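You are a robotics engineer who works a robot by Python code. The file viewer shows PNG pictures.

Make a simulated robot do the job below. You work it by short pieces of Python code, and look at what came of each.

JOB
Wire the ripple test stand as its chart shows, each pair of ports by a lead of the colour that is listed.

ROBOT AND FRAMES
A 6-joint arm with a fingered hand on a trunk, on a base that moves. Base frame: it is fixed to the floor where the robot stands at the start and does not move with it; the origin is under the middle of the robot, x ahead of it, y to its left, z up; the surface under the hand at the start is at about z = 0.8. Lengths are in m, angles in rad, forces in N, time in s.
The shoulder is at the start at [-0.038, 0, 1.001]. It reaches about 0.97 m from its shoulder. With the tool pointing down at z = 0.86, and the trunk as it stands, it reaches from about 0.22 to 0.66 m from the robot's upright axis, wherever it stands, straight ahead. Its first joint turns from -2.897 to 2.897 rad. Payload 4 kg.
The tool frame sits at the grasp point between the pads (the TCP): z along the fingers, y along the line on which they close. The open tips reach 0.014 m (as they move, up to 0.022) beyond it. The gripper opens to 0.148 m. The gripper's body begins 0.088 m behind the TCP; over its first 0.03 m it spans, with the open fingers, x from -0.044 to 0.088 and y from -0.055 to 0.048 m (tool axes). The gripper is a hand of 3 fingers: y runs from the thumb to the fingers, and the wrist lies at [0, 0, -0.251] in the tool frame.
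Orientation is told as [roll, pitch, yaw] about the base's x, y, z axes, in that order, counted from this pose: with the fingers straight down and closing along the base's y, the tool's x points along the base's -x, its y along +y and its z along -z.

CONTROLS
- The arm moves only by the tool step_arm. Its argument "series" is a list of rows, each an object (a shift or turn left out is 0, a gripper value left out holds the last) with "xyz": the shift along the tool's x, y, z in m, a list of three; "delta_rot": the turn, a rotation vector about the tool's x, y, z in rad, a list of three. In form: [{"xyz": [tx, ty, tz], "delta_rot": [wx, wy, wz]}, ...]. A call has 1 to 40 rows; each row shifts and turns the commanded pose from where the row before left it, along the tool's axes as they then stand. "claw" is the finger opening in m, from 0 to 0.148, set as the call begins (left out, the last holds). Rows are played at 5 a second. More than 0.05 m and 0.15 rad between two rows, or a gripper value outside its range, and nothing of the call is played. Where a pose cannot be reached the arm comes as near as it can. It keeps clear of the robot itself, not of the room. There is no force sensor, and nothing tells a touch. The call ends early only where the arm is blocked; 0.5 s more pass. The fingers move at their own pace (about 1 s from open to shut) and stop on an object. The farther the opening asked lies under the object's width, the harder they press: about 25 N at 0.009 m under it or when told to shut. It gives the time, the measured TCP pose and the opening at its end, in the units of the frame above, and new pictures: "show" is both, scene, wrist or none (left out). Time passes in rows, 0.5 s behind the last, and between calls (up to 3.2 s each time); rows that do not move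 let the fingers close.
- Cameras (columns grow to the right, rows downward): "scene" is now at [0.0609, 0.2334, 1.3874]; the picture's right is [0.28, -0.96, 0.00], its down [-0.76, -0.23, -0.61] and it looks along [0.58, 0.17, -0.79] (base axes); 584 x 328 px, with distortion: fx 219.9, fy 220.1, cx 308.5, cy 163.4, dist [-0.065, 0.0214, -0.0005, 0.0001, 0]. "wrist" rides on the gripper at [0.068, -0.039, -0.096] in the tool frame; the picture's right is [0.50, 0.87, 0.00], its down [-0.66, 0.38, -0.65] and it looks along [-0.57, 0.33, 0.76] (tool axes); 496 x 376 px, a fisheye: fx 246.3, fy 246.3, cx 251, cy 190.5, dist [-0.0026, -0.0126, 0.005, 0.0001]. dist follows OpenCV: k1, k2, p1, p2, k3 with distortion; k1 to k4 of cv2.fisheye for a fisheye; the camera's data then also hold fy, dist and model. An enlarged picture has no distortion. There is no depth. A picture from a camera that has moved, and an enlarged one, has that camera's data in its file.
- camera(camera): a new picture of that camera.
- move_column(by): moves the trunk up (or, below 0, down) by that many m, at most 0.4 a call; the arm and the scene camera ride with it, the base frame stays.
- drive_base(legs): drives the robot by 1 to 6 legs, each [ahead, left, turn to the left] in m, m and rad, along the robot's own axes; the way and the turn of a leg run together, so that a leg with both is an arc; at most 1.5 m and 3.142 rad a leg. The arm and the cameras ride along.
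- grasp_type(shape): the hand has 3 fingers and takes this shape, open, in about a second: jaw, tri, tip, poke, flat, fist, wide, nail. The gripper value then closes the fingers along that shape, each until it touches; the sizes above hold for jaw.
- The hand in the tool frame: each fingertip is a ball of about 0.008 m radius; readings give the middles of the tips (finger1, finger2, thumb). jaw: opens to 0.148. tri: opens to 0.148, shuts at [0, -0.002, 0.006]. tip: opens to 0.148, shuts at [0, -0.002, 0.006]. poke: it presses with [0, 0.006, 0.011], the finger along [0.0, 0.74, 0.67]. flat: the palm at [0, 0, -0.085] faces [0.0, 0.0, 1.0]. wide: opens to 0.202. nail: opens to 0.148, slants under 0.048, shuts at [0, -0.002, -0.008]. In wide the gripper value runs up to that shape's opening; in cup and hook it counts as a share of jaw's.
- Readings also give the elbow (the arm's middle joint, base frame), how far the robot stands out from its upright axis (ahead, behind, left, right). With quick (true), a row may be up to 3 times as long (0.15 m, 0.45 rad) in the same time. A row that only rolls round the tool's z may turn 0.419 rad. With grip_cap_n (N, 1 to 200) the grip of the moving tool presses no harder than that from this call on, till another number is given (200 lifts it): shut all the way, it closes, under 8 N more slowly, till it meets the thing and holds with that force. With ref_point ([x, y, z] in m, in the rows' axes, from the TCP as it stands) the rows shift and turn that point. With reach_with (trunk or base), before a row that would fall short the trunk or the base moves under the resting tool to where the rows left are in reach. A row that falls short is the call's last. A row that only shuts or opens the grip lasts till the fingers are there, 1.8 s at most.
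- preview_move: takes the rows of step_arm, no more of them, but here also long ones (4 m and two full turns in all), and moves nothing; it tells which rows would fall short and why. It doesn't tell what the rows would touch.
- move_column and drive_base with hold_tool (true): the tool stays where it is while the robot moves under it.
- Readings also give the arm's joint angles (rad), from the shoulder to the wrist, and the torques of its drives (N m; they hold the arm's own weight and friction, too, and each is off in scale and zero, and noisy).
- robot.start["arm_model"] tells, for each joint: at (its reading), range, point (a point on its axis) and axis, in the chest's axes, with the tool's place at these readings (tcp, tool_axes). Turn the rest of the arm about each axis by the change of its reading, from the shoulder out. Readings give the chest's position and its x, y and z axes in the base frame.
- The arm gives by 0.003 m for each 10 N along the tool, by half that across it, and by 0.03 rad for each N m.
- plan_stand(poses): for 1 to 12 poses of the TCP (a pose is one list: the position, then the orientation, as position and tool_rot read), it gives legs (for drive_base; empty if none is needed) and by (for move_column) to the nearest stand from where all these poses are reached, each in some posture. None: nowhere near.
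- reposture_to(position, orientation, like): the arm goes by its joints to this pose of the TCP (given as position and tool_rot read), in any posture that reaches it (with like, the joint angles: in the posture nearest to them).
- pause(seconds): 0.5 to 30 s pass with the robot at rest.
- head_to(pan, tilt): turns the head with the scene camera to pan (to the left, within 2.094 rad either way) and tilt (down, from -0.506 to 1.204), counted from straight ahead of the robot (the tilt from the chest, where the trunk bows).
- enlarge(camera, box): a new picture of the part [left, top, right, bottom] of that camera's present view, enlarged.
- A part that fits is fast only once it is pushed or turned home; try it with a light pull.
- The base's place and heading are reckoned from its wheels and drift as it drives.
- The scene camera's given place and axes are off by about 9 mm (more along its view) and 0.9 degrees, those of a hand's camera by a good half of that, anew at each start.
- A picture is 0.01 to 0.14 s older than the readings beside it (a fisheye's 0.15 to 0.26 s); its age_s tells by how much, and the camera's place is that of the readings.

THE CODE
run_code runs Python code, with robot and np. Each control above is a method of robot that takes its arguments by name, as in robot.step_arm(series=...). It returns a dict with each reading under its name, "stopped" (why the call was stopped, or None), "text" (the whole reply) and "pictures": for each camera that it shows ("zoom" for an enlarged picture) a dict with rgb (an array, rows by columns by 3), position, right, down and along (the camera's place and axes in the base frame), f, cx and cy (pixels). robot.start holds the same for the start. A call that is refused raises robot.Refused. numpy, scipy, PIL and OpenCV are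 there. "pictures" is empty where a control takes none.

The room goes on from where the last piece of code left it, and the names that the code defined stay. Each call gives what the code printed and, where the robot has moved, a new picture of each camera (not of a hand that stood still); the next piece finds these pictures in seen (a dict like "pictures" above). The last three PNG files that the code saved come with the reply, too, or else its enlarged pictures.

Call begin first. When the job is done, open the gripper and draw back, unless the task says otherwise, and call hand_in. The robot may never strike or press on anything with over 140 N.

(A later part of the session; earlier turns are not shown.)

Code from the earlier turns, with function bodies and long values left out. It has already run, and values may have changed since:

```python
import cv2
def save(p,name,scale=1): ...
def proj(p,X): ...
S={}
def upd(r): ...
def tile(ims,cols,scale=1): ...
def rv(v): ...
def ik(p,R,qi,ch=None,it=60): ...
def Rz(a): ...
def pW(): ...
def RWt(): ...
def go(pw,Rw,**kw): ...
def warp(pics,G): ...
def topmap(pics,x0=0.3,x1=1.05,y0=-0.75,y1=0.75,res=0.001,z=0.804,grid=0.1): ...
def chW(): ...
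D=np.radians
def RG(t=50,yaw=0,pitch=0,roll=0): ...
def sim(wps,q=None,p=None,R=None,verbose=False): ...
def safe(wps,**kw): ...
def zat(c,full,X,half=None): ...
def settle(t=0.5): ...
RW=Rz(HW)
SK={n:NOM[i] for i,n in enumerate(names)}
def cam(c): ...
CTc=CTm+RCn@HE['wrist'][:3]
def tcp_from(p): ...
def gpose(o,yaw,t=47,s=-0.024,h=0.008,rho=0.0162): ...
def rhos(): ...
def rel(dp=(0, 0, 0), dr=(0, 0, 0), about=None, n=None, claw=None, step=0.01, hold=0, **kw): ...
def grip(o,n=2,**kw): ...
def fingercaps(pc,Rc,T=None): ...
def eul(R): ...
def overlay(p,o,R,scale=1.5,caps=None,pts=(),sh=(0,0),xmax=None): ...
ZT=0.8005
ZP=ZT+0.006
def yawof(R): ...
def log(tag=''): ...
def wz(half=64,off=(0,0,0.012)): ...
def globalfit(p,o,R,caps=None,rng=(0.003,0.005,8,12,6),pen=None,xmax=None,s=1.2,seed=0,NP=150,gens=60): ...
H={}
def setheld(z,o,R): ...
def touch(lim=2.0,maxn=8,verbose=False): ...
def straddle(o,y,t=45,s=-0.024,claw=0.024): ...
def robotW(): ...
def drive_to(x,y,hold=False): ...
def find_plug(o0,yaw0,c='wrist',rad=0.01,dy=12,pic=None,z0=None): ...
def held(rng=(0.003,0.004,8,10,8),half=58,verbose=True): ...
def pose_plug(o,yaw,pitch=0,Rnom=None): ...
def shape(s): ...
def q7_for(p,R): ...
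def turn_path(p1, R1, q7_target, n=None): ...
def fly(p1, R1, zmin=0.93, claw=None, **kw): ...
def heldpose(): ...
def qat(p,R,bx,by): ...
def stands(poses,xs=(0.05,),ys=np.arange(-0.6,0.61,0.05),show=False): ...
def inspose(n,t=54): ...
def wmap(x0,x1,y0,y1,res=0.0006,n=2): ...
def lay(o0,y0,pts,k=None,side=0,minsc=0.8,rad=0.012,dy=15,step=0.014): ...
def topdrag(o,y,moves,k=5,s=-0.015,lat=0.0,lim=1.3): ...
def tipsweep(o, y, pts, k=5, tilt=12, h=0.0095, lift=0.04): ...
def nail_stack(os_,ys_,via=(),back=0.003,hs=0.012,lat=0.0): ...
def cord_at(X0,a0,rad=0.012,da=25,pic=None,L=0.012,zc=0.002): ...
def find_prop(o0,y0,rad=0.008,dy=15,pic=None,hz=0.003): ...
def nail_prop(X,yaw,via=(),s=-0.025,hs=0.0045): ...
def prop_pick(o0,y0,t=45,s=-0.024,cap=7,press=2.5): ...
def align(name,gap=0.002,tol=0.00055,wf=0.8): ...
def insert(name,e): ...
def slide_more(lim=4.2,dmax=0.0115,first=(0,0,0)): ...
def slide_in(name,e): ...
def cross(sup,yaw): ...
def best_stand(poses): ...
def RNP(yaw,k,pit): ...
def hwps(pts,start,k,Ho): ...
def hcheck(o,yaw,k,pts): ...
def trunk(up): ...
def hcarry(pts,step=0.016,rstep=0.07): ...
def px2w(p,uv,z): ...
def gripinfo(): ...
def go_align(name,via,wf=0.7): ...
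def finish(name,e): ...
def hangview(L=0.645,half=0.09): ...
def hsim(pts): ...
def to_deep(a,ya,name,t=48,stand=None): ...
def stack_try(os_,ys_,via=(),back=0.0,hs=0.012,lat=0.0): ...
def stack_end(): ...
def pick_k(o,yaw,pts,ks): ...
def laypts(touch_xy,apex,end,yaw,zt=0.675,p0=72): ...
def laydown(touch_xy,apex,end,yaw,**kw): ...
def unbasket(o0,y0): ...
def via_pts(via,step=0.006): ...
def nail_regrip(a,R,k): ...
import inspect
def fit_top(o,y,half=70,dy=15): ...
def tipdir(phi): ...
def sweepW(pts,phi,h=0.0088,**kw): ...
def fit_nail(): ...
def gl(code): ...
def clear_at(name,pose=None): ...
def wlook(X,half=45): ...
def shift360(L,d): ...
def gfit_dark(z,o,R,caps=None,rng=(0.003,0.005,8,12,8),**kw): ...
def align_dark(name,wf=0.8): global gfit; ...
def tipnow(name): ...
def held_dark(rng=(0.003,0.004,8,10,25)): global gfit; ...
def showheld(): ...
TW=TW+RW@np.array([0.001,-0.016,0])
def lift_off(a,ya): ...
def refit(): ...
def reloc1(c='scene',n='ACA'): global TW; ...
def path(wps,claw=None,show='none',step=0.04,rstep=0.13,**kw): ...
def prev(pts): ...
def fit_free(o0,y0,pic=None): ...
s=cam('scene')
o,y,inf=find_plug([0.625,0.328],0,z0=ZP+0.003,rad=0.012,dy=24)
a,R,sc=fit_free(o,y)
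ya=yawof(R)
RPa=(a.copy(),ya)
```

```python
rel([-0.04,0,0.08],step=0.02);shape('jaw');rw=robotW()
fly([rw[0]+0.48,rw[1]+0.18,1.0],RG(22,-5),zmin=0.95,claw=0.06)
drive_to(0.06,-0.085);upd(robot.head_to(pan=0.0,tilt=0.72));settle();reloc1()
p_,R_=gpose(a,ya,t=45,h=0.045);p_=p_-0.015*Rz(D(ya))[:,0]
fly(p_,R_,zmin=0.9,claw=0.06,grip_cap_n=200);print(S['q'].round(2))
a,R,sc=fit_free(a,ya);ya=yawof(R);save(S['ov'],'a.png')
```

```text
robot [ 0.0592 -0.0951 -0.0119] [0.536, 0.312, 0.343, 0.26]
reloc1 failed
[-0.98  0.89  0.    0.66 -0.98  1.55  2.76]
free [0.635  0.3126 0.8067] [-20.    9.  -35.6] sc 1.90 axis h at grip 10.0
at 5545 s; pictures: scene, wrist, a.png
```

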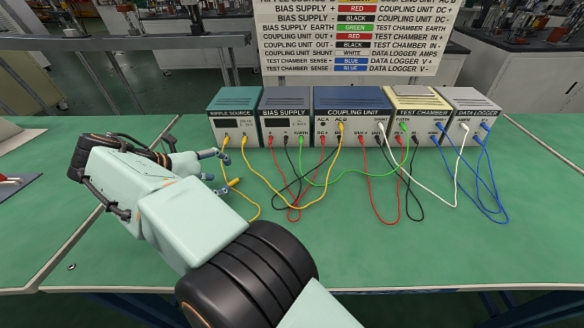

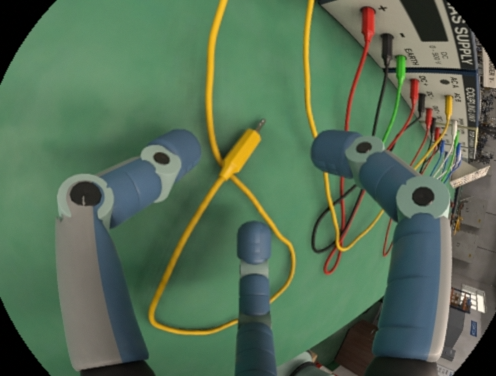

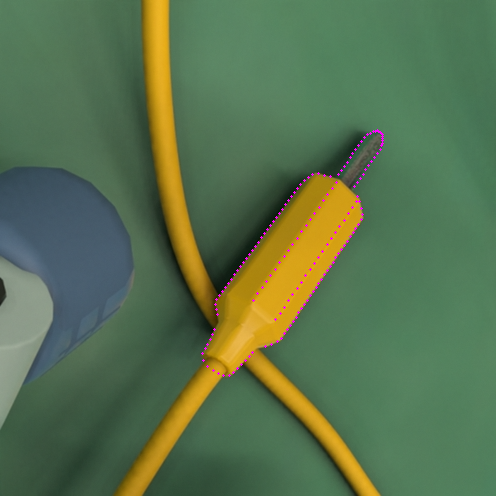

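```python
dx=a-RPa[0];dx[2]=0;TW=TW+RW@dx;reloc1()
a,R,sc=fit_free(RPa[0],ya);ya=yawof(R);A=S['ov']
def strand(a,ya,z=None,zc=0.003):
    # picture of the mat in the plug's frame, 1 px = 0.2 mm, ticks every 10 mm
    w=cam('wrist');z=zat('wrist',w,a-0.02*Rz(D(ya))[:,0],75) if z is None else z;Ry=Rz(D(ya))
    ss=np.arange(0.025,-0.075,-0.0002);ll=np.arange(0.05,-0.05,-0.0002)
    G=np.array([a[0],a[1],ZT+zc])+ss[:,None,None]*Ry[:,0]+ll[None,:,None]*Ry[:,1];im=np.ascontiguousarray(warp([w,z][::-1][:1],G)).astype(np.uint8)
    for s_ in np.arange(-0.07,0.021,0.01):
        for l_ in np.arange(-0.04,0.041,0.01): cv2.circle(im,(int((0.05-l_)/0.0002),int((0.025-s_)/0.0002)),1,(255,255,255),-1)
        cv2.putText(im,'%d'%round(s_*1000),(2,int((0.025-s_)/0.0002)+4),0,0.4,(255,255,255),1)
    for l_ in (-0.016,0.016): cv2.circle(im,(int((0.05-l_)/0.0002),int(0.049/0.0002)),40,(0,255,255),1)
    return im
save(tile([A,strand(a,ya)],2),'a.png')
```

```text
reloc1 [-2.7 -2.7  0. ] [ 0.0571 -0.0836 -0.0119]
free [0.6329 0.324  0.8067] [-19.6   9.  -35.6] sc 1.92 axis h at grip 10.0
at 5545 s; pictures: a.png
```

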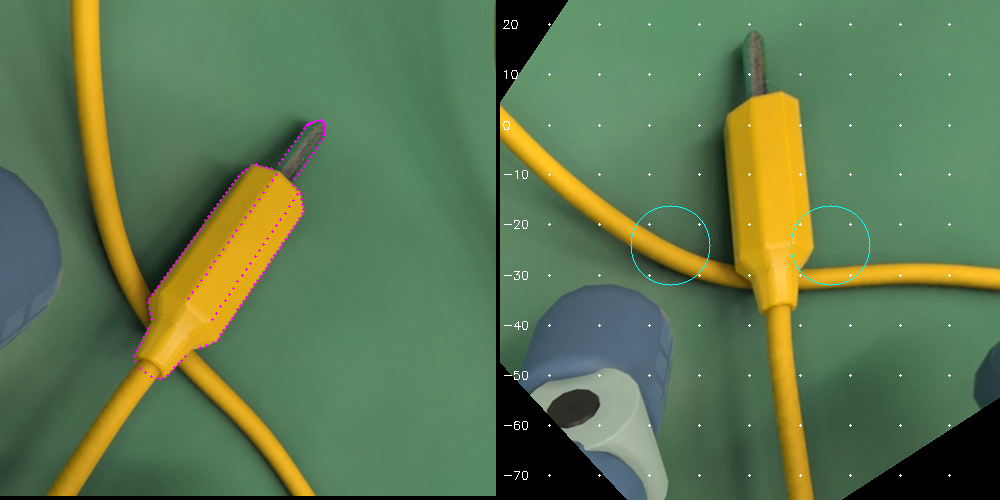

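```python
straddle(a,ya,45,-0.019);d=touch(1.8);log('around');ims=[wz(58)]
grip(0.0155,4,grip_cap_n=4);grip(0.0,4,grip_cap_n=4);settle(1);log('closed');ims.append(wz(58))
setheld(cam('wrist'),a,R)
rel([0,0,0.005],step=0.002);settle();o,Rp_,sc=held(rng=(0.004,0.005,10,14,30));ims.append(S['ov']);print(gripinfo(),S['q'].round(2))
save(tile(ims,3),'a.png',0.8)
```

```text
around z 0.8195 tiph [0.0277 0.0096 0.0095] rho [0.0187 0.0181 0.0173] tz [0.0065 0.0044 0.0051] o 0.0208 tq [-19.53, -5.32] 0.02 tilt 45.1
closed z 0.8182 tiph [0.0234 0.0097 0.0094] rho [0.0118 0.0143 0.0136] tz [0.0037 0.0054 0.005 ] o 0.0167 tq [-22.02, -6.91] 0.15 tilt 45.1
held [0.6356 0.3229 0.8117] [  3.9   7.  -33.6] sc 1.67 side s,y,h [-20.4 -11.8   2.4 -20.3  13.1   0.4] top [-10.4   1.6  16.5] o 0.0167
(np.float64(0.0014742134942792046), np.float64(-0.020336027897544094)) [-0.93  0.84  0.    0.84 -1.    1.4   2.8 ]
at 5557 s; pictures: scene, wrist, a.png
```

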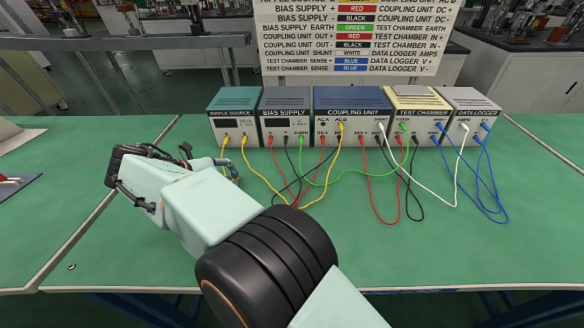

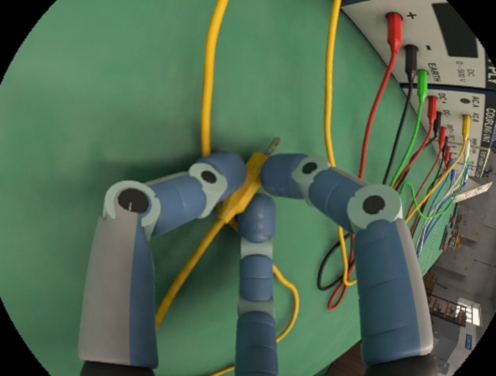

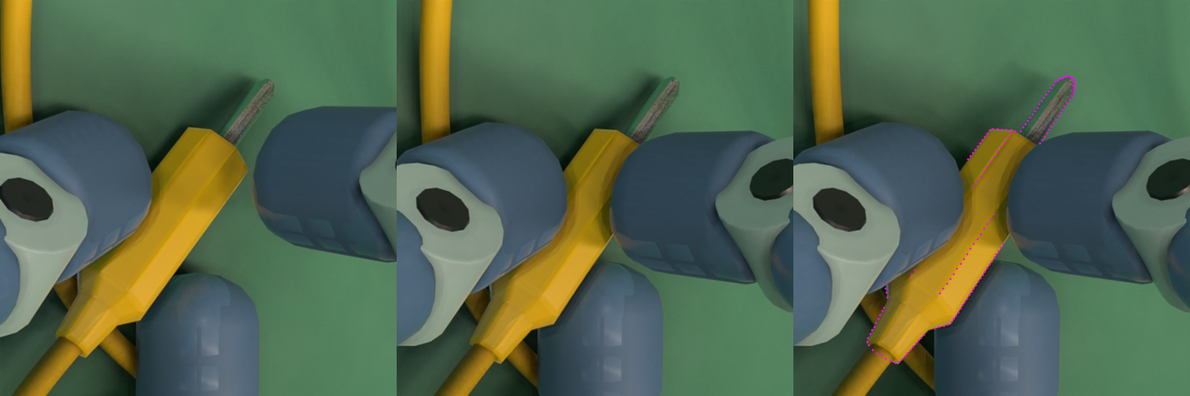

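```python
piv=a-0.031*Rz(D(ya))[:,0]
rel([0,0,0.003],step=0.002);p1=pW();rows_=rel([0,0,0],(0,0,D(19)),about=piv,step=0.002);rel([0,0,0],(0,0,D(19)),about=piv,step=0.002);settle()
o,Rp_,sc=held(rng=(0.003,0.004,8,10,15));print(gripinfo(),S['q'].round(2),piv)
save(tile([S['ov'],strand(o,yawof(Rp_))],2),'a.png');save(cam('wrist')['rgb'],'b.png',1.6)
```

```text
held [0.6411 0.3423 0.8134] [3.2 7.7 3. ] sc 1.77 side s,y,h [-20.1 -11.7   2.4 -20.7  13.2   0.6] top [-10.7   1.7  16.7] o 0.0167
(np.float64(0.0015272076767789276), np.float64(-0.020422317670659905)) [-0.87  0.51  0.    1.44 -1.18  0.75  2.59] [0.6077 0.3421 0.8067]
at 5561 s; pictures: scene, wrist, a.png, b.png
```

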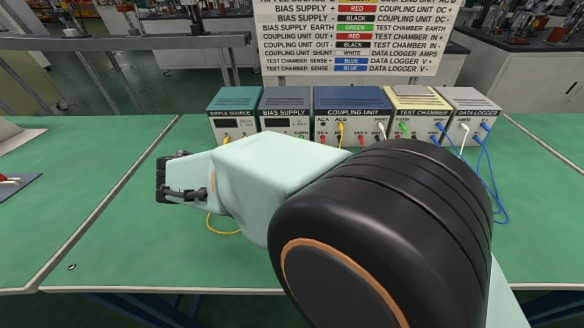

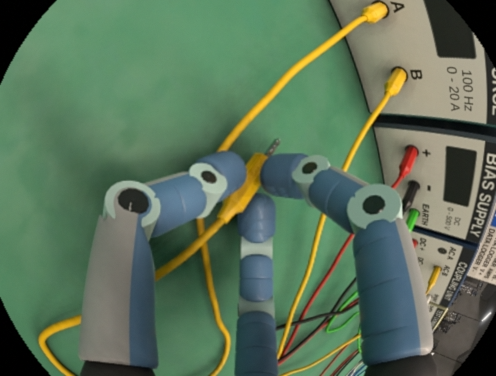

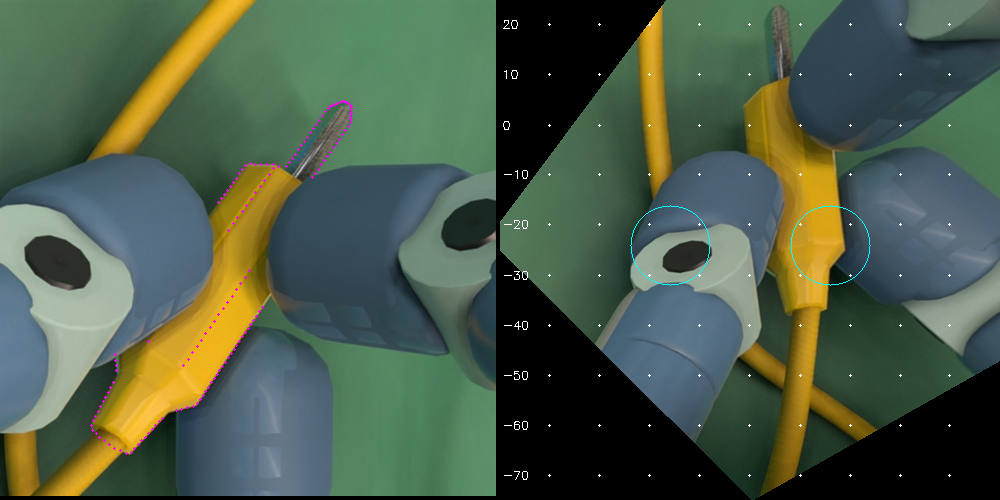

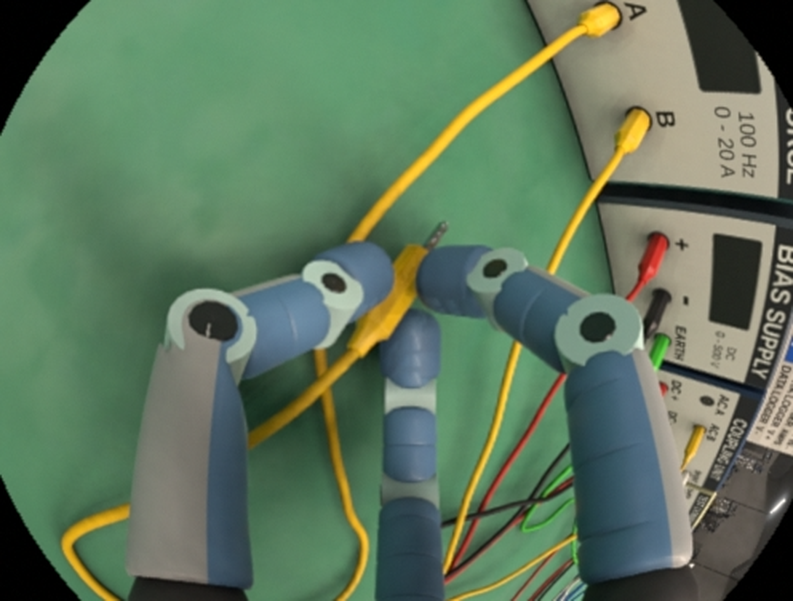

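```python
rel([0,0,0.01],step=0.003);rel([-0.02,0.012,0],(0,0,D(8)),about=o-0.02*Rp_[:,0],step=0.003);settle()
o,Rp_,sc=held(rng=(0.003,0.004,8,10,15));print(gripinfo());A=S['ov']
X,ac=cord_at((0.578,0.312),56,rad=0.012,L=0.009)
save(tile([A,S['ovc']],2),'a.png');save(wmap(0.52,0.70,0.25,0.43,res=0.0003,n=2),'b.png')
```

```text
held [0.6204 0.359  0.8247] [ 3.   6.7 10.8] sc 1.72 side s,y,h [-20.2 -11.6   2.5 -20.7  13.4   0.8] top [-10.6   1.8  16.8] o 0.0167
(np.float64(0.0017108925616845338), np.float64(-0.020482952073263894))
cord [0.5843 0.3024 0.8025] 33.0 sc 0.27
at 5564 s; pictures: scene, wrist, a.png, b.png
```

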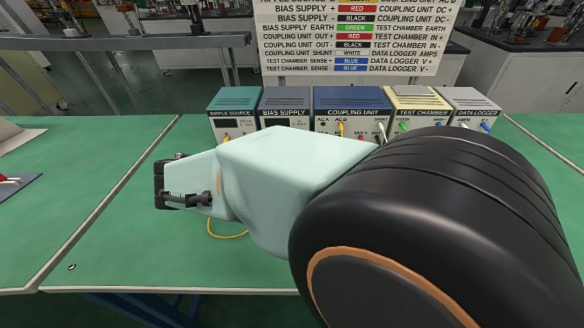

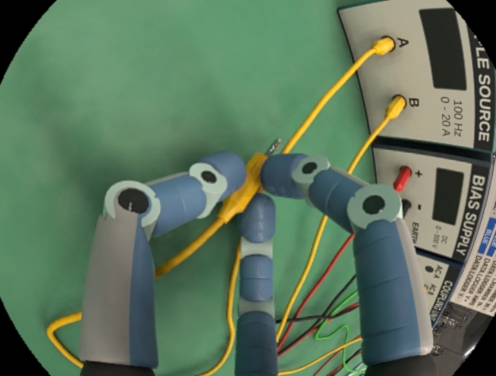

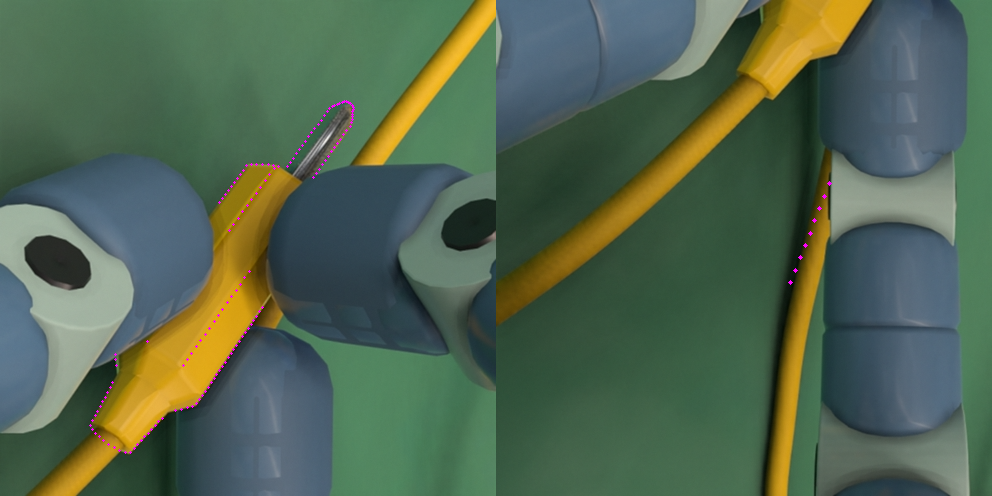

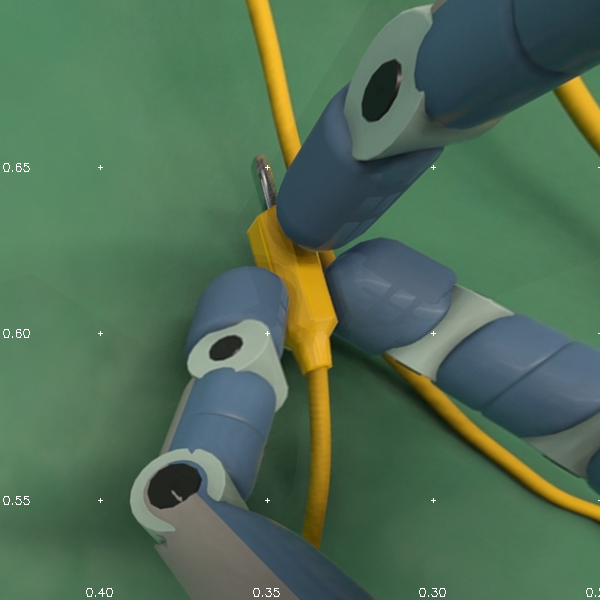

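```python
X=np.array([0.593,0.318,0.0]);yw=4
def place(zf):
    tg=X+0.027*Rz(D(yw))[:,0];tg[2]=zf;Rn=Rz(D(yw-yawof(RWt()@H['R'])))@RWt();return tg-Rn@H['o'],Rn
safe([place(0.822),place(0.811)],step=0.003,rstep=0.03);settle()
o,Rp_,sc=held(rng=(0.002,0.003,6,8,12));ims=[S['ov']]
tg=X+0.027*Rz(D(yw))[:,0];d=tg-o;d[2]=0;rel(d,step=0.002);rel([0,0,0.8075-o[2]],step=0.0015);settle();log('set')
o,Rp_,sc=held(rng=(0.002,0.003,6,8,12));ims.append(S['ov']);sv=strand(o,yawof(Rp_))
save(tile(ims+[sv],3),'a.png',0.8)
```

```text
held [0.6198 0.3207 0.8127] [3.3 5.8 4. ] sc 1.72 side s,y,h [-20.1 -11.8   2.2 -20.8  13.1   0.5] top [-10.4   1.7  16.3] o 0.0167
set z 0.8177 tiph [0.0229 0.0092 0.009 ] rho [0.0118 0.0143 0.0136] tz [0.0037 0.0054 0.005 ] o 0.0167 tq [-17.6, -6.58] -0.01 tilt 45.4
held [0.6189 0.3207 0.808 ] [3.5 3.2 4.3] sc 1.89 side s,y,h [-20.1 -11.7   2.1 -20.7  13.2   0.3] top [-9.6  1.7 15.6] o 0.0167
at 5570 s; pictures: scene, wrist, a.png
```

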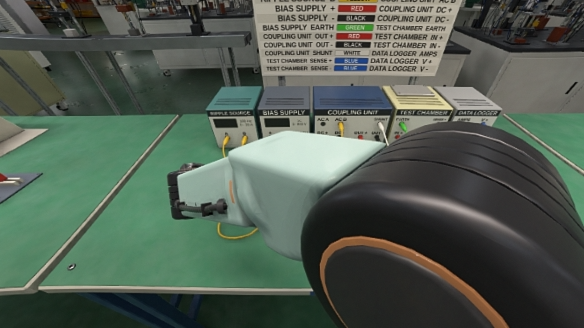

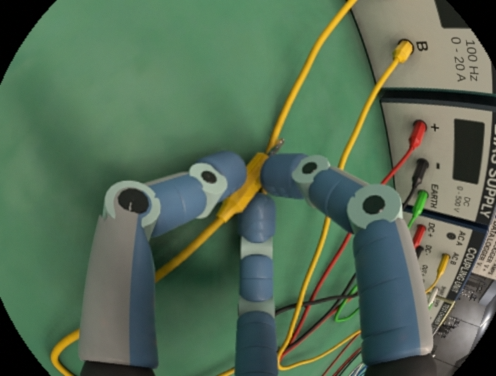

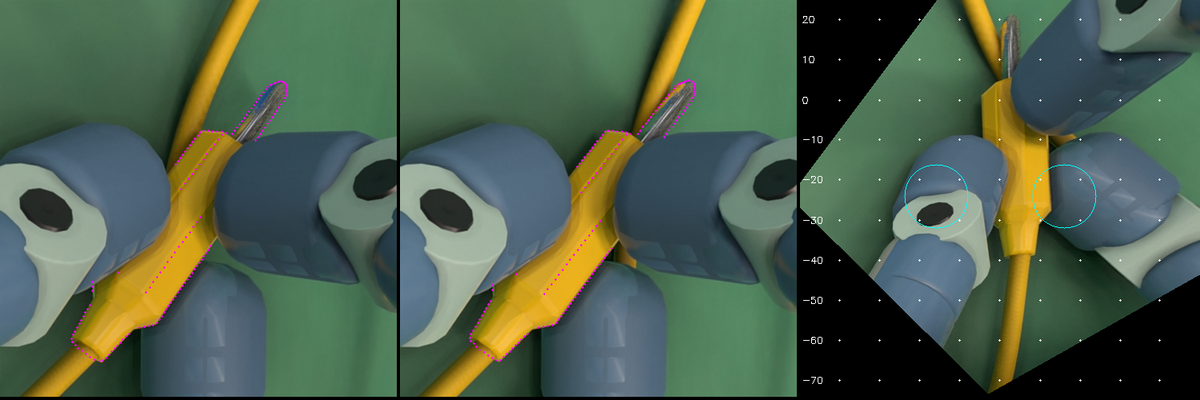

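```python
rel([0,0,0.016],step=0.003);settle();o,Rp_,sc=held(rng=(0.002,0.003,6,8,12));ims=[S['ov']]
grip(0.0,3,grip_cap_n=6);settle(1)
for i in range(3):
    o,Rp_,sc=held(rng=(0.002,0.003,6,8,20));print('  h,s',np.round(np.array(gripinfo())*1000,2),rhos())
    if sc<0.8: break
    if i<2: settle(15)
ims.append(S['ov']);save(tile(ims,2),'a.png')
```

```text
held [0.6214 0.3203 0.8218] [3.  6.1 4.2] sc 1.75 side s,y,h [-20.1 -11.5   2.3 -20.8  13.4   0.7] top [-10.5   1.8  16.5] o 0.0167
held [0.6214 0.3202 0.8218] [2.9 6.  4.2] sc 1.75 side s,y,h [-20.2 -11.5   2.3 -20.8  13.4   0.8] top [-10.5   1.8  16.5] o 0.0167
  h,s [  1.59 -20.48] [0.0118 0.0143 0.0136]
held [0.6215 0.3202 0.8218] [2.9 6.  4.2] sc 1.72 side s,y,h [-20.2 -11.5   2.4 -20.8  13.4   0.8] top [-10.5   1.8  16.6] o 0.0167
  h,s [  1.62 -20.49] [0.0118 0.0143 0.0136]
held [0.6214 0.3203 0.821 ] [4.5 6.9 4.4] sc 1.77 side s,y,h [-20.3 -11.4   3.1 -20.9  13.5   0.9] top [-10.8   2.3  17.1] o 0.0163
  h,s [  2.07 -20.6 ] [0.0118 0.0143 0.0136]
at 5604 s; pictures: scene, wrist, a.png
```

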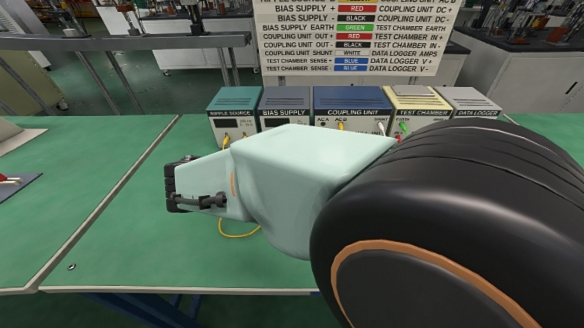

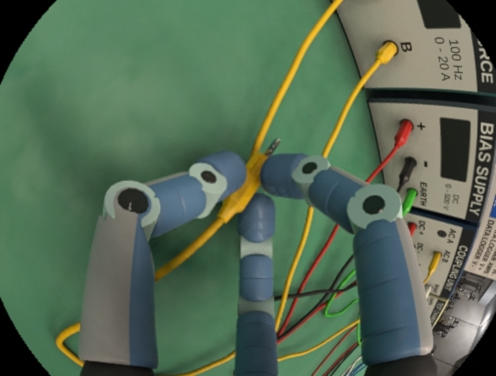

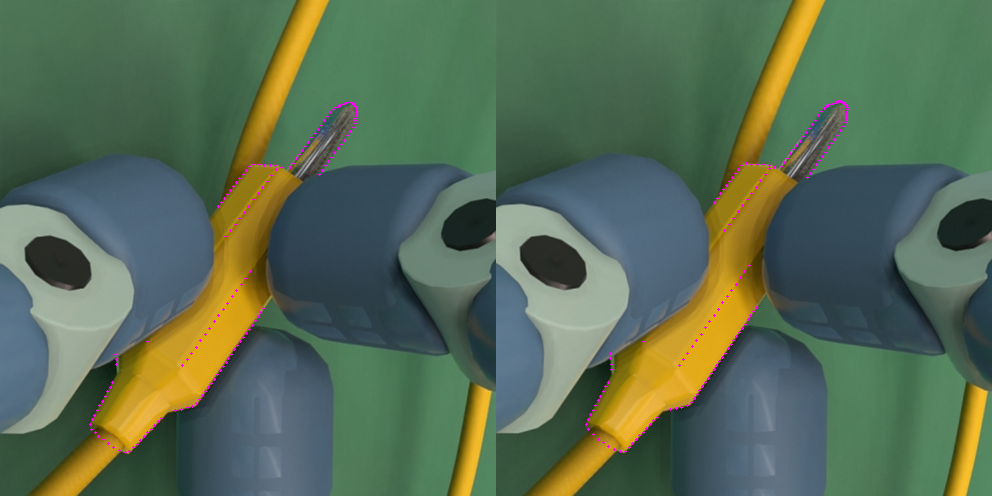

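```python
def smap(zc=0.002):
    w=cam('wrist');z=zat('wrist',w,np.array([0.57,0.29,0.803]),75);return topmap([z],0.52,0.63,0.23,0.35,0.0002,ZT+zc,0.01)
rel([-0.025,0.045,0.008],step=0.004);settle();A=smap()
rel([0.04,-0.03,0.0],step=0.004);settle();B=smap()
o,Rp_,sc=held(rng=(0.002,0.003,6,8,20));print(gripinfo())
save(tile([A,B],2),'a.png')
```

```text
held [0.6367 0.3352 0.8287] [0.4 5.9 3.7] sc 1.67 side s,y,h [-22.3 -10.3   2.2 -21.3  13.    2.2] top [-11.3   0.9  15.7] o 0.0151
(np.float64(0.002217002679191342), np.float64(-0.021780642393973725))
at 5611 s; pictures: scene, wrist, a.png
```

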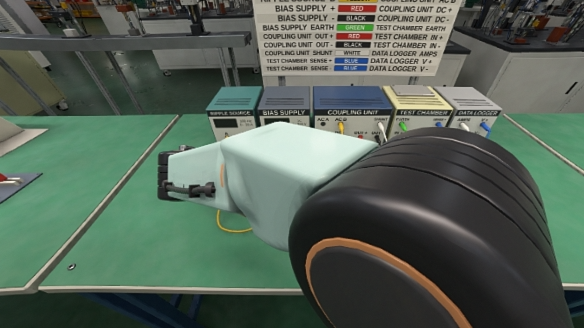

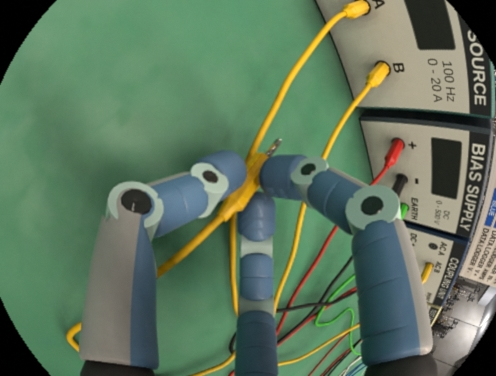

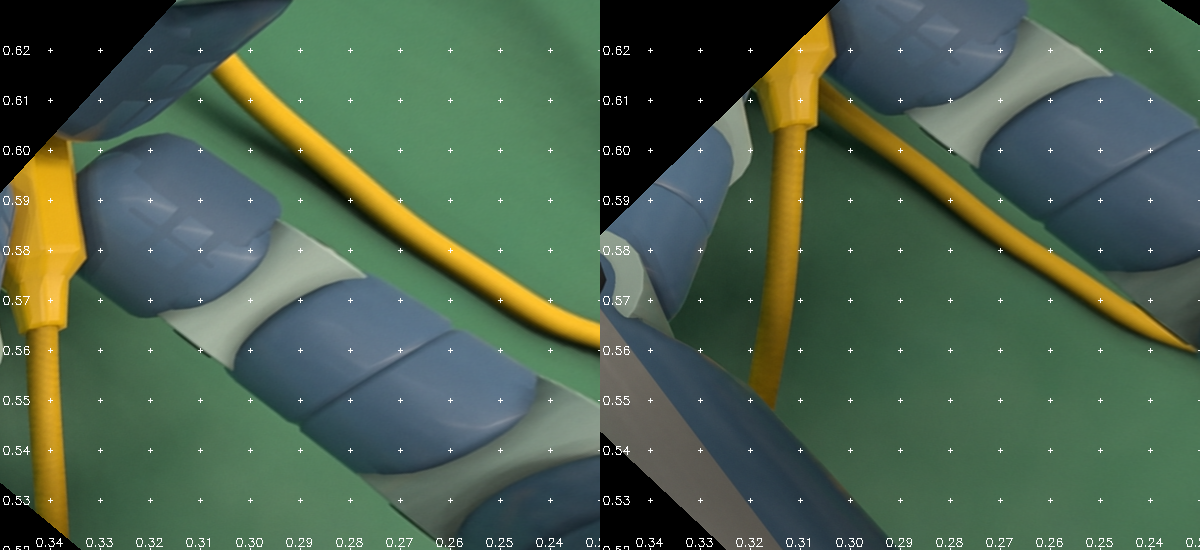

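```python
grip(0.0,1,grip_cap_n=4)
X=np.array([0.588,0.274,0.0]);yw=12
safe([place(0.828),place(0.818)],step=0.004,rstep=0.03);settle()
o,Rp_,sc=held(rng=(0.002,0.003,6,8,15));print(gripinfo())
save(tile([S['ov'],strand(o,yawof(Rp_),zc=0.002)],2),'a.png')
```

```text
held [0.6132 0.279  0.8175] [ 1.8 11.4 11.4] sc 1.77 side s,y,h [-21.1 -11.1   1.6 -20.9  12.9   1.2] top [-12.1   1.3  15.9] o 0.015
(np.float64(0.001418452253053679), np.float64(-0.021014897981265514))
at 5616 s; pictures: scene, wrist, a.png
```

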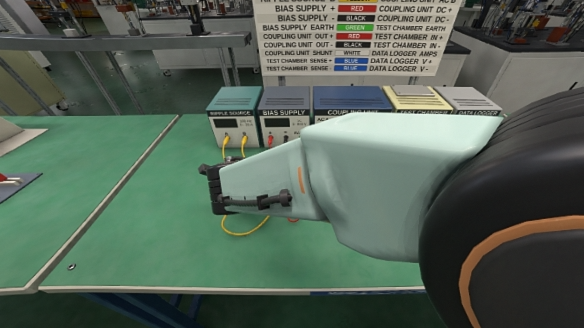

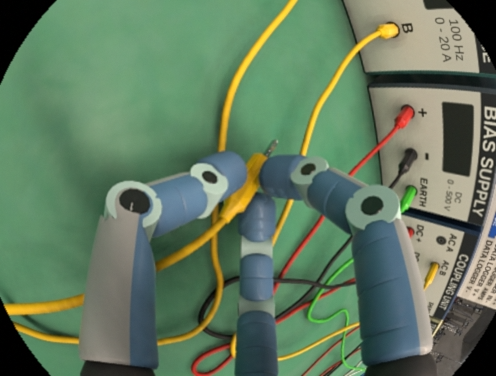

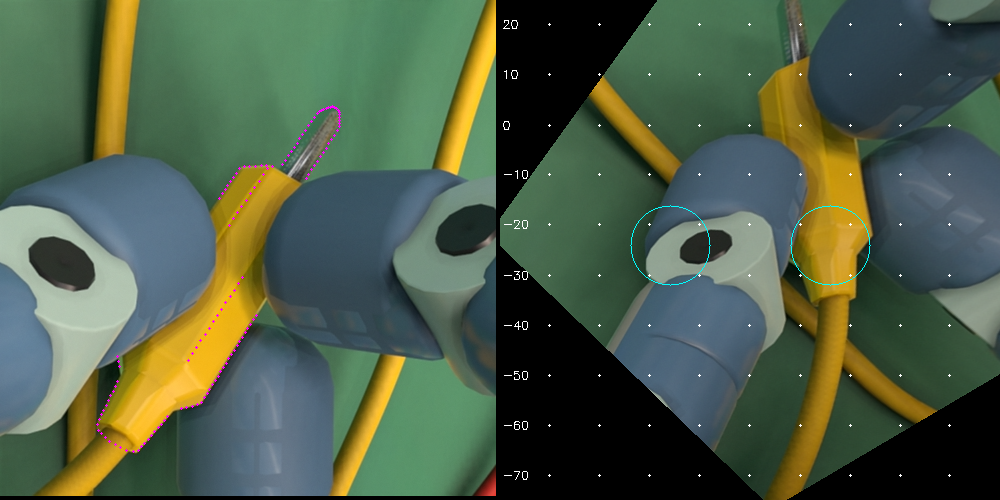

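```python
ax=Rz(D(yawof(Rp_)))[:,0]
rel([0,0,0.8068-o[2]],step=0.002);settle();log('set');ims=[wz(58)]
grip(0.0195,3,grip_cap_n=200);settle();log('eased');ims.append(wz(58))
rel(-0.0035*ax,step=0.002);d=touch(2.5);log('around');ims.append(wz(58))
grip(0.0155,5,grip_cap_n=5);settle(0.5);grip(0.0,5,grip_cap_n=7);settle(1.5);log('closed');ims.append(wz(58))
H['o']=H['o']+RWt().T@(0.0035*ax+[0,0,0.002])
rel([0,0,0.012],step=0.003);settle(1);o,Rp_,sc=held(rng=(0.004,0.005,10,14,30));ims.append(S['ov']);print(gripinfo())
save(tile(ims,3),'a.png',0.9)
```

```text
set z 0.8209 tiph [0.0242 0.0112 0.0115] rho [0.0103 0.0141 0.0136] tz [0.0049 0.0052 0.0056] o 0.0133 tq [-16.12, -6.22] -0.07 tilt 45.1
eased z 0.8209 tiph [0.0272 0.0109 0.0093] rho [0.0143 0.0179 0.0179] tz [0.0047 0.0051 0.0063] o 0.0189 tq [-15.8, -6.28] -0.1 tilt 45.1
around z 0.8195 tiph [0.0259 0.0094 0.0094] rho [0.0143 0.0179 0.016 ] tz [0.0047 0.0051 0.0055] o 0.0188 tq [-11.97, -2.82] 0.29 tilt 45.4
closed z 0.8171 tiph [0.0212 0.01   0.0096] rho [0.0093 0.0143 0.0128] tz [0.0029 0.0043 0.0037] o 0.0163 tq [-14.76, -5.3] 0.08 tilt 45.2
held [0.6127 0.273  0.8152] [-8.   9.7  0.8] sc 1.54 side s,y,h [-20.4  -9.4   0.2 -25.9  15.6   2.7] top [-15.6   2.6  16.9] o 0.0168
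(np.float64(0.0010051159671150922), np.float64(-0.02317371010618201))
at 5630 s; pictures: scene, wrist, a.png
```

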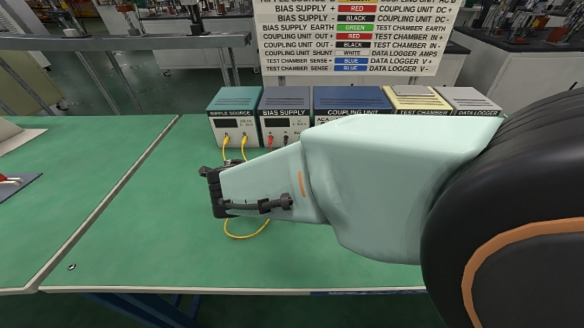

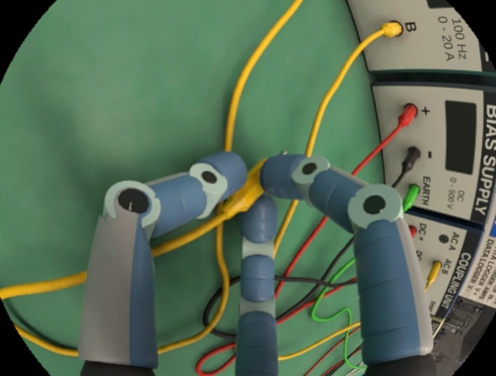

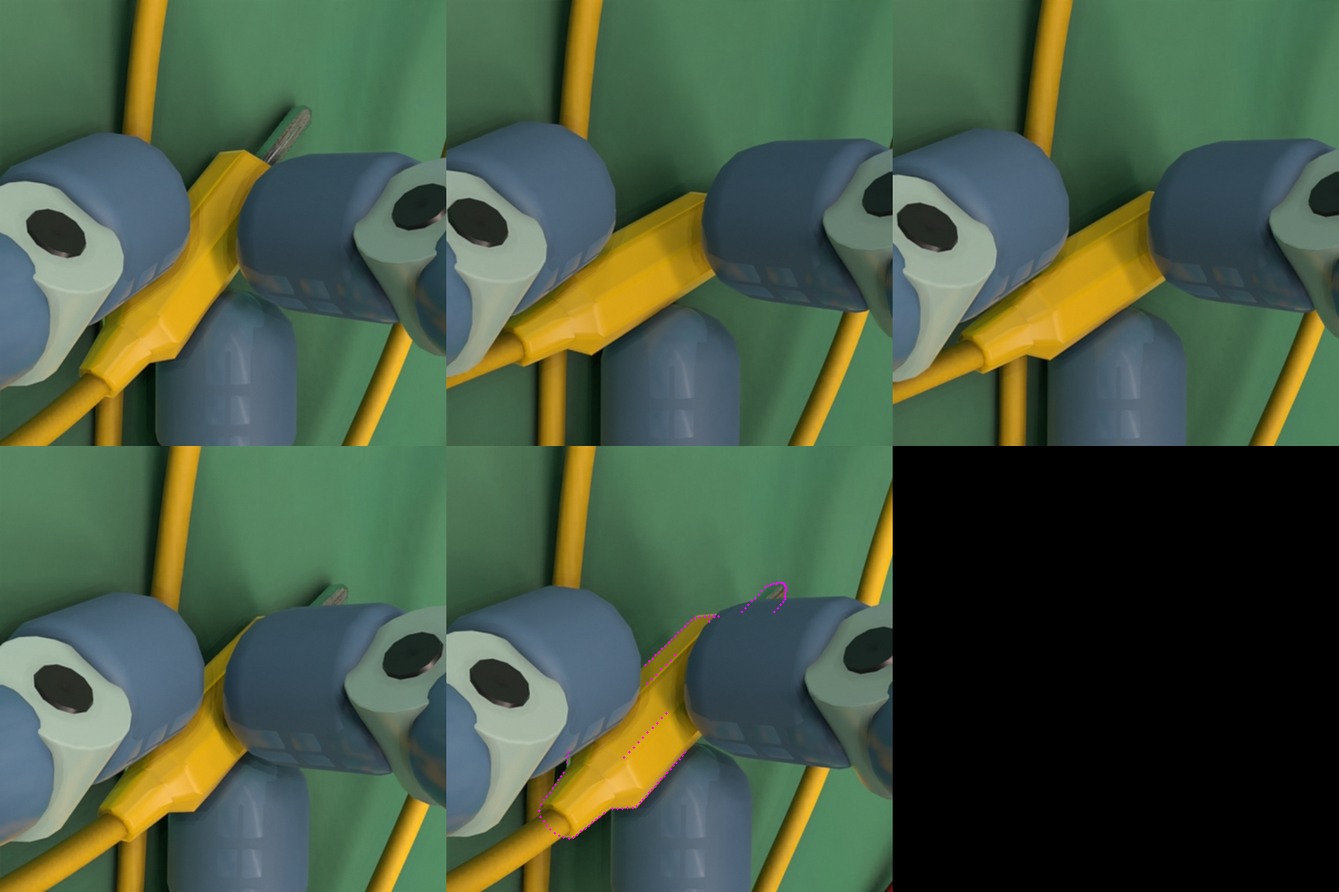

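```python
rel([0,0.02,0.006],step=0.003);settle()
for i in range(2):
    o,Rp_,sc=held_dark();print(np.round(np.array(gripinfo())*1000,1))
o2,R2,sc=refit();print(np.round(np.array(gripinfo())*1000,1),rhos())
save(tile([S['ov'],wz(42)],2),'a.png')
```

```text
held [0.611  0.2941 0.8227] [-3.1 11.1 -0.7] sc 1.47 side s,y,h [-18.2 -11.4  -2.2 -24.3  13.6  -2.1] top [-14.1   2.2  13.4] o 0.0168
[ -2.2 -21.2]
held [0.611  0.2941 0.8227] [-2.8 11.2 -0.8] sc 1.48 side s,y,h [-18.2 -11.4  -2.2 -24.3  13.5  -2.2] top [-14.1   2.3  13.4] o 0.0168
[ -2.3 -21.2]
0 0 [0.6121 0.293  0.8208] [-7.9  9.5  0.6] 1.6
6 6 [0.6096 0.2926 0.8199] [-29.8  18.2  -4.7] 1.42
0 10 [0.612  0.2931 0.821 ] [-7.7  9.6  0.5] 1.61
-4 12 [0.612  0.293  0.8209] [-7.7  9.6  0.5] 1.61
10 0 [0.6094 0.2926 0.8198] [-30.   18.4  -4.8] 1.42
held [0.6116 0.2935 0.8218] [-3.4 10.4 -0.1] sc 1.61 side s,y,h [-19.1 -10.7  -1.3 -24.9  14.3  -0.9] top [-14.7   2.7  14.4] o 0.0168
[ -1.2 -22. ] [0.0103 0.015  0.014 ]
at 5632 s; pictures: scene, wrist, a.png
```

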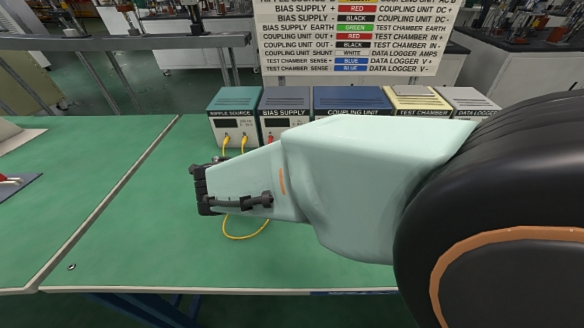

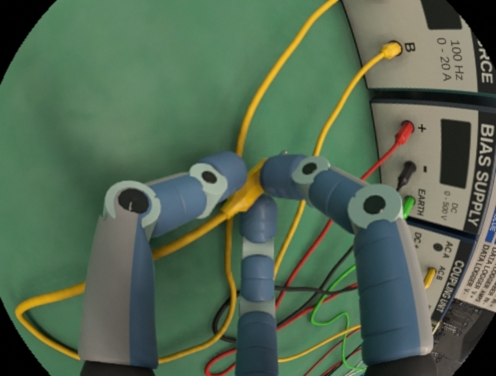

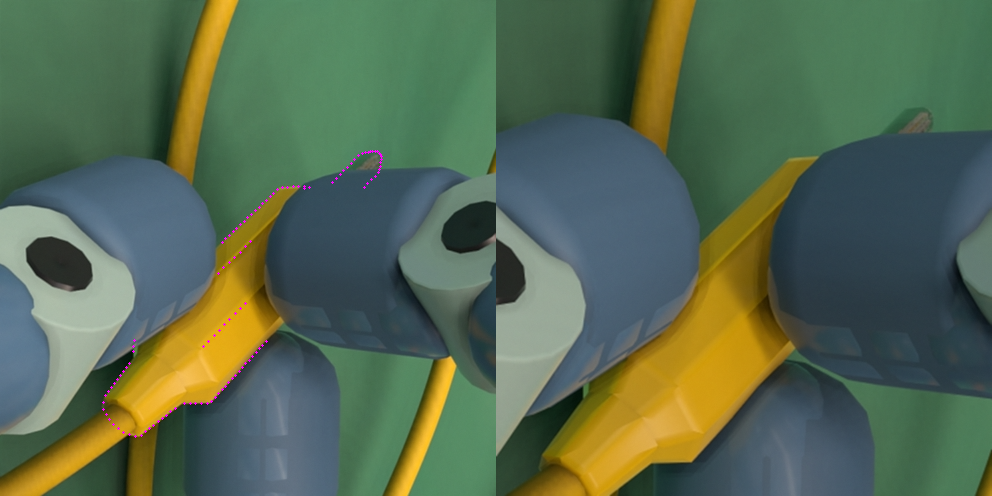

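```python
setheld(S['z'],(o+o2)/2,R2);print(np.round(np.array(gripinfo())*1000,1))
W1=[pose_plug(np.array([0.62,0.29,0.87]),0,5),pose_plug(np.array([0.66,0.22,0.93]),0,-12),pose_plug(np.array([0.68,0.17,0.94]),0,-24)]
ok,Q=sim(W1,verbose=True);print('tilt',np.degrees(np.arccos(-W1[-1][1][2,2])),Q.min(0).round(2),Q.max(0).round(2))
ch=chW();rw=robotW();q_=Q[-1].copy()
for by in np.arange(-0.05,0.351,0.05):
    q_,e_=ik(*W1[-1],q_,(ch[0]+[0,by-rw[1],0],ch[1]),60);print(round(by,2),q_.round(2),round(e_,4))
for by in (0.25,0.3,0.35): print(by,np.round(qat(*pose_plug(SK['ACA'],0),0.06,by),2))
clear_at('ACA')
```

```text
[ -1.6 -21.6]
sim ok False res 0.0 margins [ 2.0408  1.6107  0.5257  0.3375  1.2293 -0.5428] jump 0.18 qend [-0.5801  0.1552  0.      2.0399 -2.5249  0.7779  3.5448]
tilt 79.01517223719674 [-0.82  0.14  0.    1.74 -2.52  0.54  2.61] [-0.58  0.31  0.    2.04 -1.3   0.78  3.54]
-0.05 [-0.51  0.11  0.    2.09 -2.63  0.76  3.63] 0.0
0.0 [-0.38  0.06  0.    2.16 -2.8   0.73  3.77] 0.0
0.05 [-0.25  0.02  0.    2.2  -3.01  0.71  3.93] 0.0
0.1 [-0.1   0.    0.    2.22 -3.23  0.71  4.11] 0.0
0.15 [ 0.05  0.    0.    2.23 -3.46  0.73  4.28] 0.0
0.2 [ 0.19  0.02  0.    2.21 -3.66  0.78  4.44] 0.0
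0.25 [ 0.33  0.05  0.    2.17 -3.83  0.83  4.57] 0.0
0.3 [ 0.46  0.1   0.    2.11 -3.98  0.9   4.67] 0.0
0.35 [ 0.57  0.16  0.    2.03 -4.1   0.96  4.76] 0.0
0.25 [ 0.44  0.35  0.    1.48  1.3   0.59 -0.53]
0.3 [ 0.52  0.42  0.    1.38  1.26  0.67 -0.51]
0.35 [ 0.6   0.5   0.    1.25  1.23  0.76 -0.49]
[0.77  0.073 0.911] [0.753 0.068 0.962] table 0.100 panel 0.003 plug 0.042 ACB
[0.765 0.058 0.895] [0.726 0.024 0.912] table 0.084 panel 0.008 plug 0.002 ACB
[0.759 0.085 0.894] [0.708 0.1   0.908] table 0.082 panel 0.015 plug 0.032 DCP
cam [0.6964 0.1302 0.9813] tilt 55.35483166226768
at 5632 s; pictures: none, as the robot has not moved
```

```python
W1=[pose_plug(np.array([0.62,0.29,0.86]),0,14),pose_plug(np.array([0.66,0.24,0.91]),0,26),pose_plug(np.array([0.68,0.19,0.92]),0,35)]
ok,Q=sim(W1,verbose=True);print('tilt',np.degrees(np.arccos(-W1[-1][1][2,2])),Q.min(0).round(2),Q.max(0).round(2),'cam',W1[-1][0]+W1[-1][1]@CTc)
ch=chW();rw=robotW();q_=Q[-1].copy()
for by in np.arange(-0.05,0.351,0.05):
    q_,e_=ik(*W1[-1],q_,(ch[0]+[0,by-rw[1],0],ch[1]),60);print(round(by,2),q_.round(2),round(e_,4))
C_,r_=fingercaps(*W1[-1]);print(C_.min(0),C_.max(0))
```

```text
sim ok True res 0.0 margins [2.0573 1.6857 0.8256 1.5583 0.9072 0.394 ] jump 0.18 qend [-0.4883  0.3738  0.      1.0752 -0.1352  1.1     1.3594]
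tilt 21.667038527489684 [-0.8   0.27  0.    1.08 -1.3   0.54  1.36] [-0.49  0.37  0.    1.74 -0.14  1.1   2.61] cam [0.6563 0.2502 1.0407]
-0.05 [-0.43  0.33  0.    1.15 -0.1   1.07  1.3 ] 0.0
0.0 [-0.33  0.27  0.    1.23 -0.04  1.04  1.19] 0.0
0.05 [-0.23  0.23  0.    1.28  0.03  1.02  1.07] 0.0
0.1 [-0.12  0.2   0.    1.32  0.1   1.02  0.94] 0.0
0.15 [-0.01  0.19  0.    1.33  0.17  1.04  0.82] 0.0
0.2 [0.1  0.2  0.   1.32 0.24 1.06 0.69] 0.0
0.25 [0.2  0.22 0.   1.29 0.3  1.1  0.58] 0.0
0.3 [0.31 0.26 0.   1.23 0.35 1.14 0.47] 0.0
0.35 [0.4  0.32 0.   1.15 0.39 1.2  0.39] 0.0
[0.6105 0.1406 0.9306] [0.6919 0.2204 1.0363]
at 5632 s; pictures: none, as the robot has not moved
```

```python
def gripcheck():
    Ho,HR=H['o'].copy(),H['R'].copy();o,R,sc=held(rng=(0.002,0.003,5,6,10));h_,s_=gripinfo();print('   h %.1f s %.1f'%(h_*1000,s_*1000))
    if sc<0.9 or h_>0.0025 or S['o']<0.008: raise RuntimeError('grip doubtful')
ims=[]
for w_ in W1: safe([w_],step=0.006,rstep=0.04);settle();gripcheck();ims.append(S['ov'])
drive_to(0.06,0.31,hold=True);print(S['r']['text'][:120]);upd(robot.head_to(pan=-0.2,tilt=0.72));settle();gripcheck();ims.append(S['ov']);print(heldpose(),S['q'].round(2))
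save(tile(ims,4),'a.png',0.7)
```

```text
held [0.6208 0.2895 0.8581] [-8.3 11.4  1.7] sc 1.53 side s,y,h [-20.7  -9.4   0.  -25.8  15.6   3. ] top [-15.2   2.5  16.6] o 0.0168
   h 1.0 s -23.2
held [0.6618 0.239  0.9079] [-10.6  22.9   2.5] sc 1.56 side s,y,h [-20.7 -10.6   0.9 -25.9  14.9   2.6] top [-15.3   1.   15.5] o 0.0152
   h 1.3 s -23.3
held [0.6811 0.1887 0.9193] [-4.  33.3  1.4] sc 1.47 side s,y,h [-20.6 -10.9   0.2 -24.3  13.5   0.4] top [-15.3   2.7  15.3] o 0.0146
   h 0.2 s -22.4
robot [ 0.0587  0.3238 -0.0019] [0.652, 0.312, 0.335, 0.26]
clock: 5650.1
position: [0.6109, 0.3449, 0.9396]
tool_rot: [0.106, 0.365, -2.243]
opening: 0.0145
shape: jaw
fingertips:
held [0.6815 0.1931 0.9201] [-1.2 32.6  3. ] sc 1.46 side s,y,h [-20.7 -11.1  -0.3 -25.1  13.6  -0.6] top [-14.9   2.7  14.3] o 0.0145
   h -0.5 s -22.9
(array([0.6813, 0.193 , 0.9202]), np.float64(2.991948263175528)) [0.34 0.28 0.   1.21 0.36 1.16 0.47]
at 5652 s; pictures: scene, wrist, a.png
```

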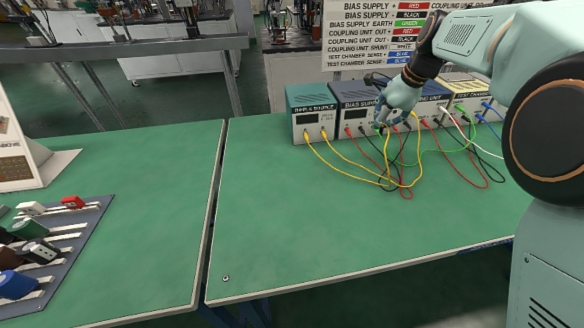

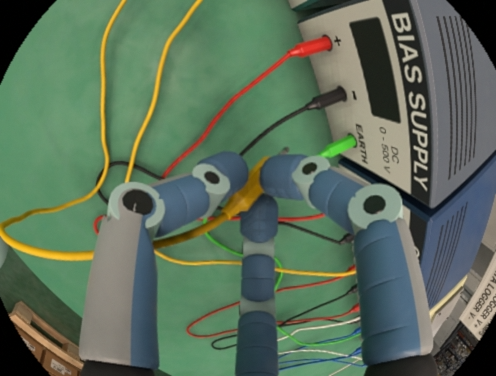

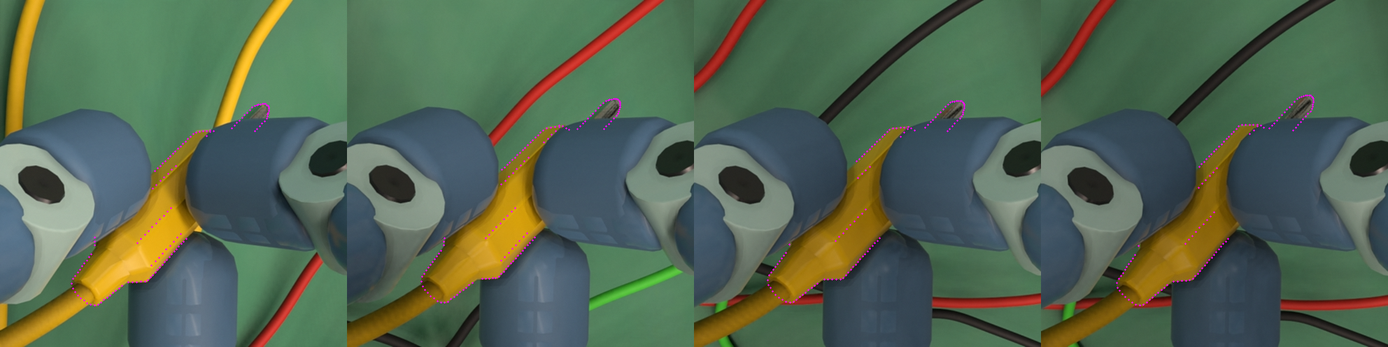

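```python
safe([pose_plug(np.array([0.68,0.15,0.925]),0,15),pose_plug(np.array([0.695,0.075,0.905]),0,0)],step=0.006,rstep=0.04);settle();gripcheck()
def reloc_try(c):
    global TW
    T0=TW.copy()
    for dy in (0,0.006,-0.006,0.012,-0.012):
        TW=T0+RW@np.array([0,dy,0])
        if reloc1(c) is not None: return True
    TW=T0;return False
print(reloc_try('wrist'),heldpose(),S['q'].round(2));w=cam('wrist');z=zat('wrist',w,SK['ACA'],45);im=z['rgb'].copy();cv2.circle(im,tuple(np.round(proj(z,SK['ACA'])[0]).astype(int).tolist()),3,(0,255,255),-1)
save(tile([S['ov'],im],2),'a.png',0.8)
```

```text
held [0.6952 0.0739 0.9045] [-1.3  3.7  2. ] sc 1.69 side s,y,h [-21.2 -11.2  -0.2 -24.6  13.7  -0.6] top [-15.8   2.4  14.8] o 0.0145
   h -0.4 s -22.9
reloc1 [-1.2 -0.2  0. ] [ 0.0599  0.324  -0.0019]
True (array([0.6966, 0.0744, 0.9038]), np.float64(1.950447329435511)) [ 0.63  0.24  0.    1.65  1.32  0.72 -0.58]
at 5657 s; pictures: scene, wrist, a.png
```

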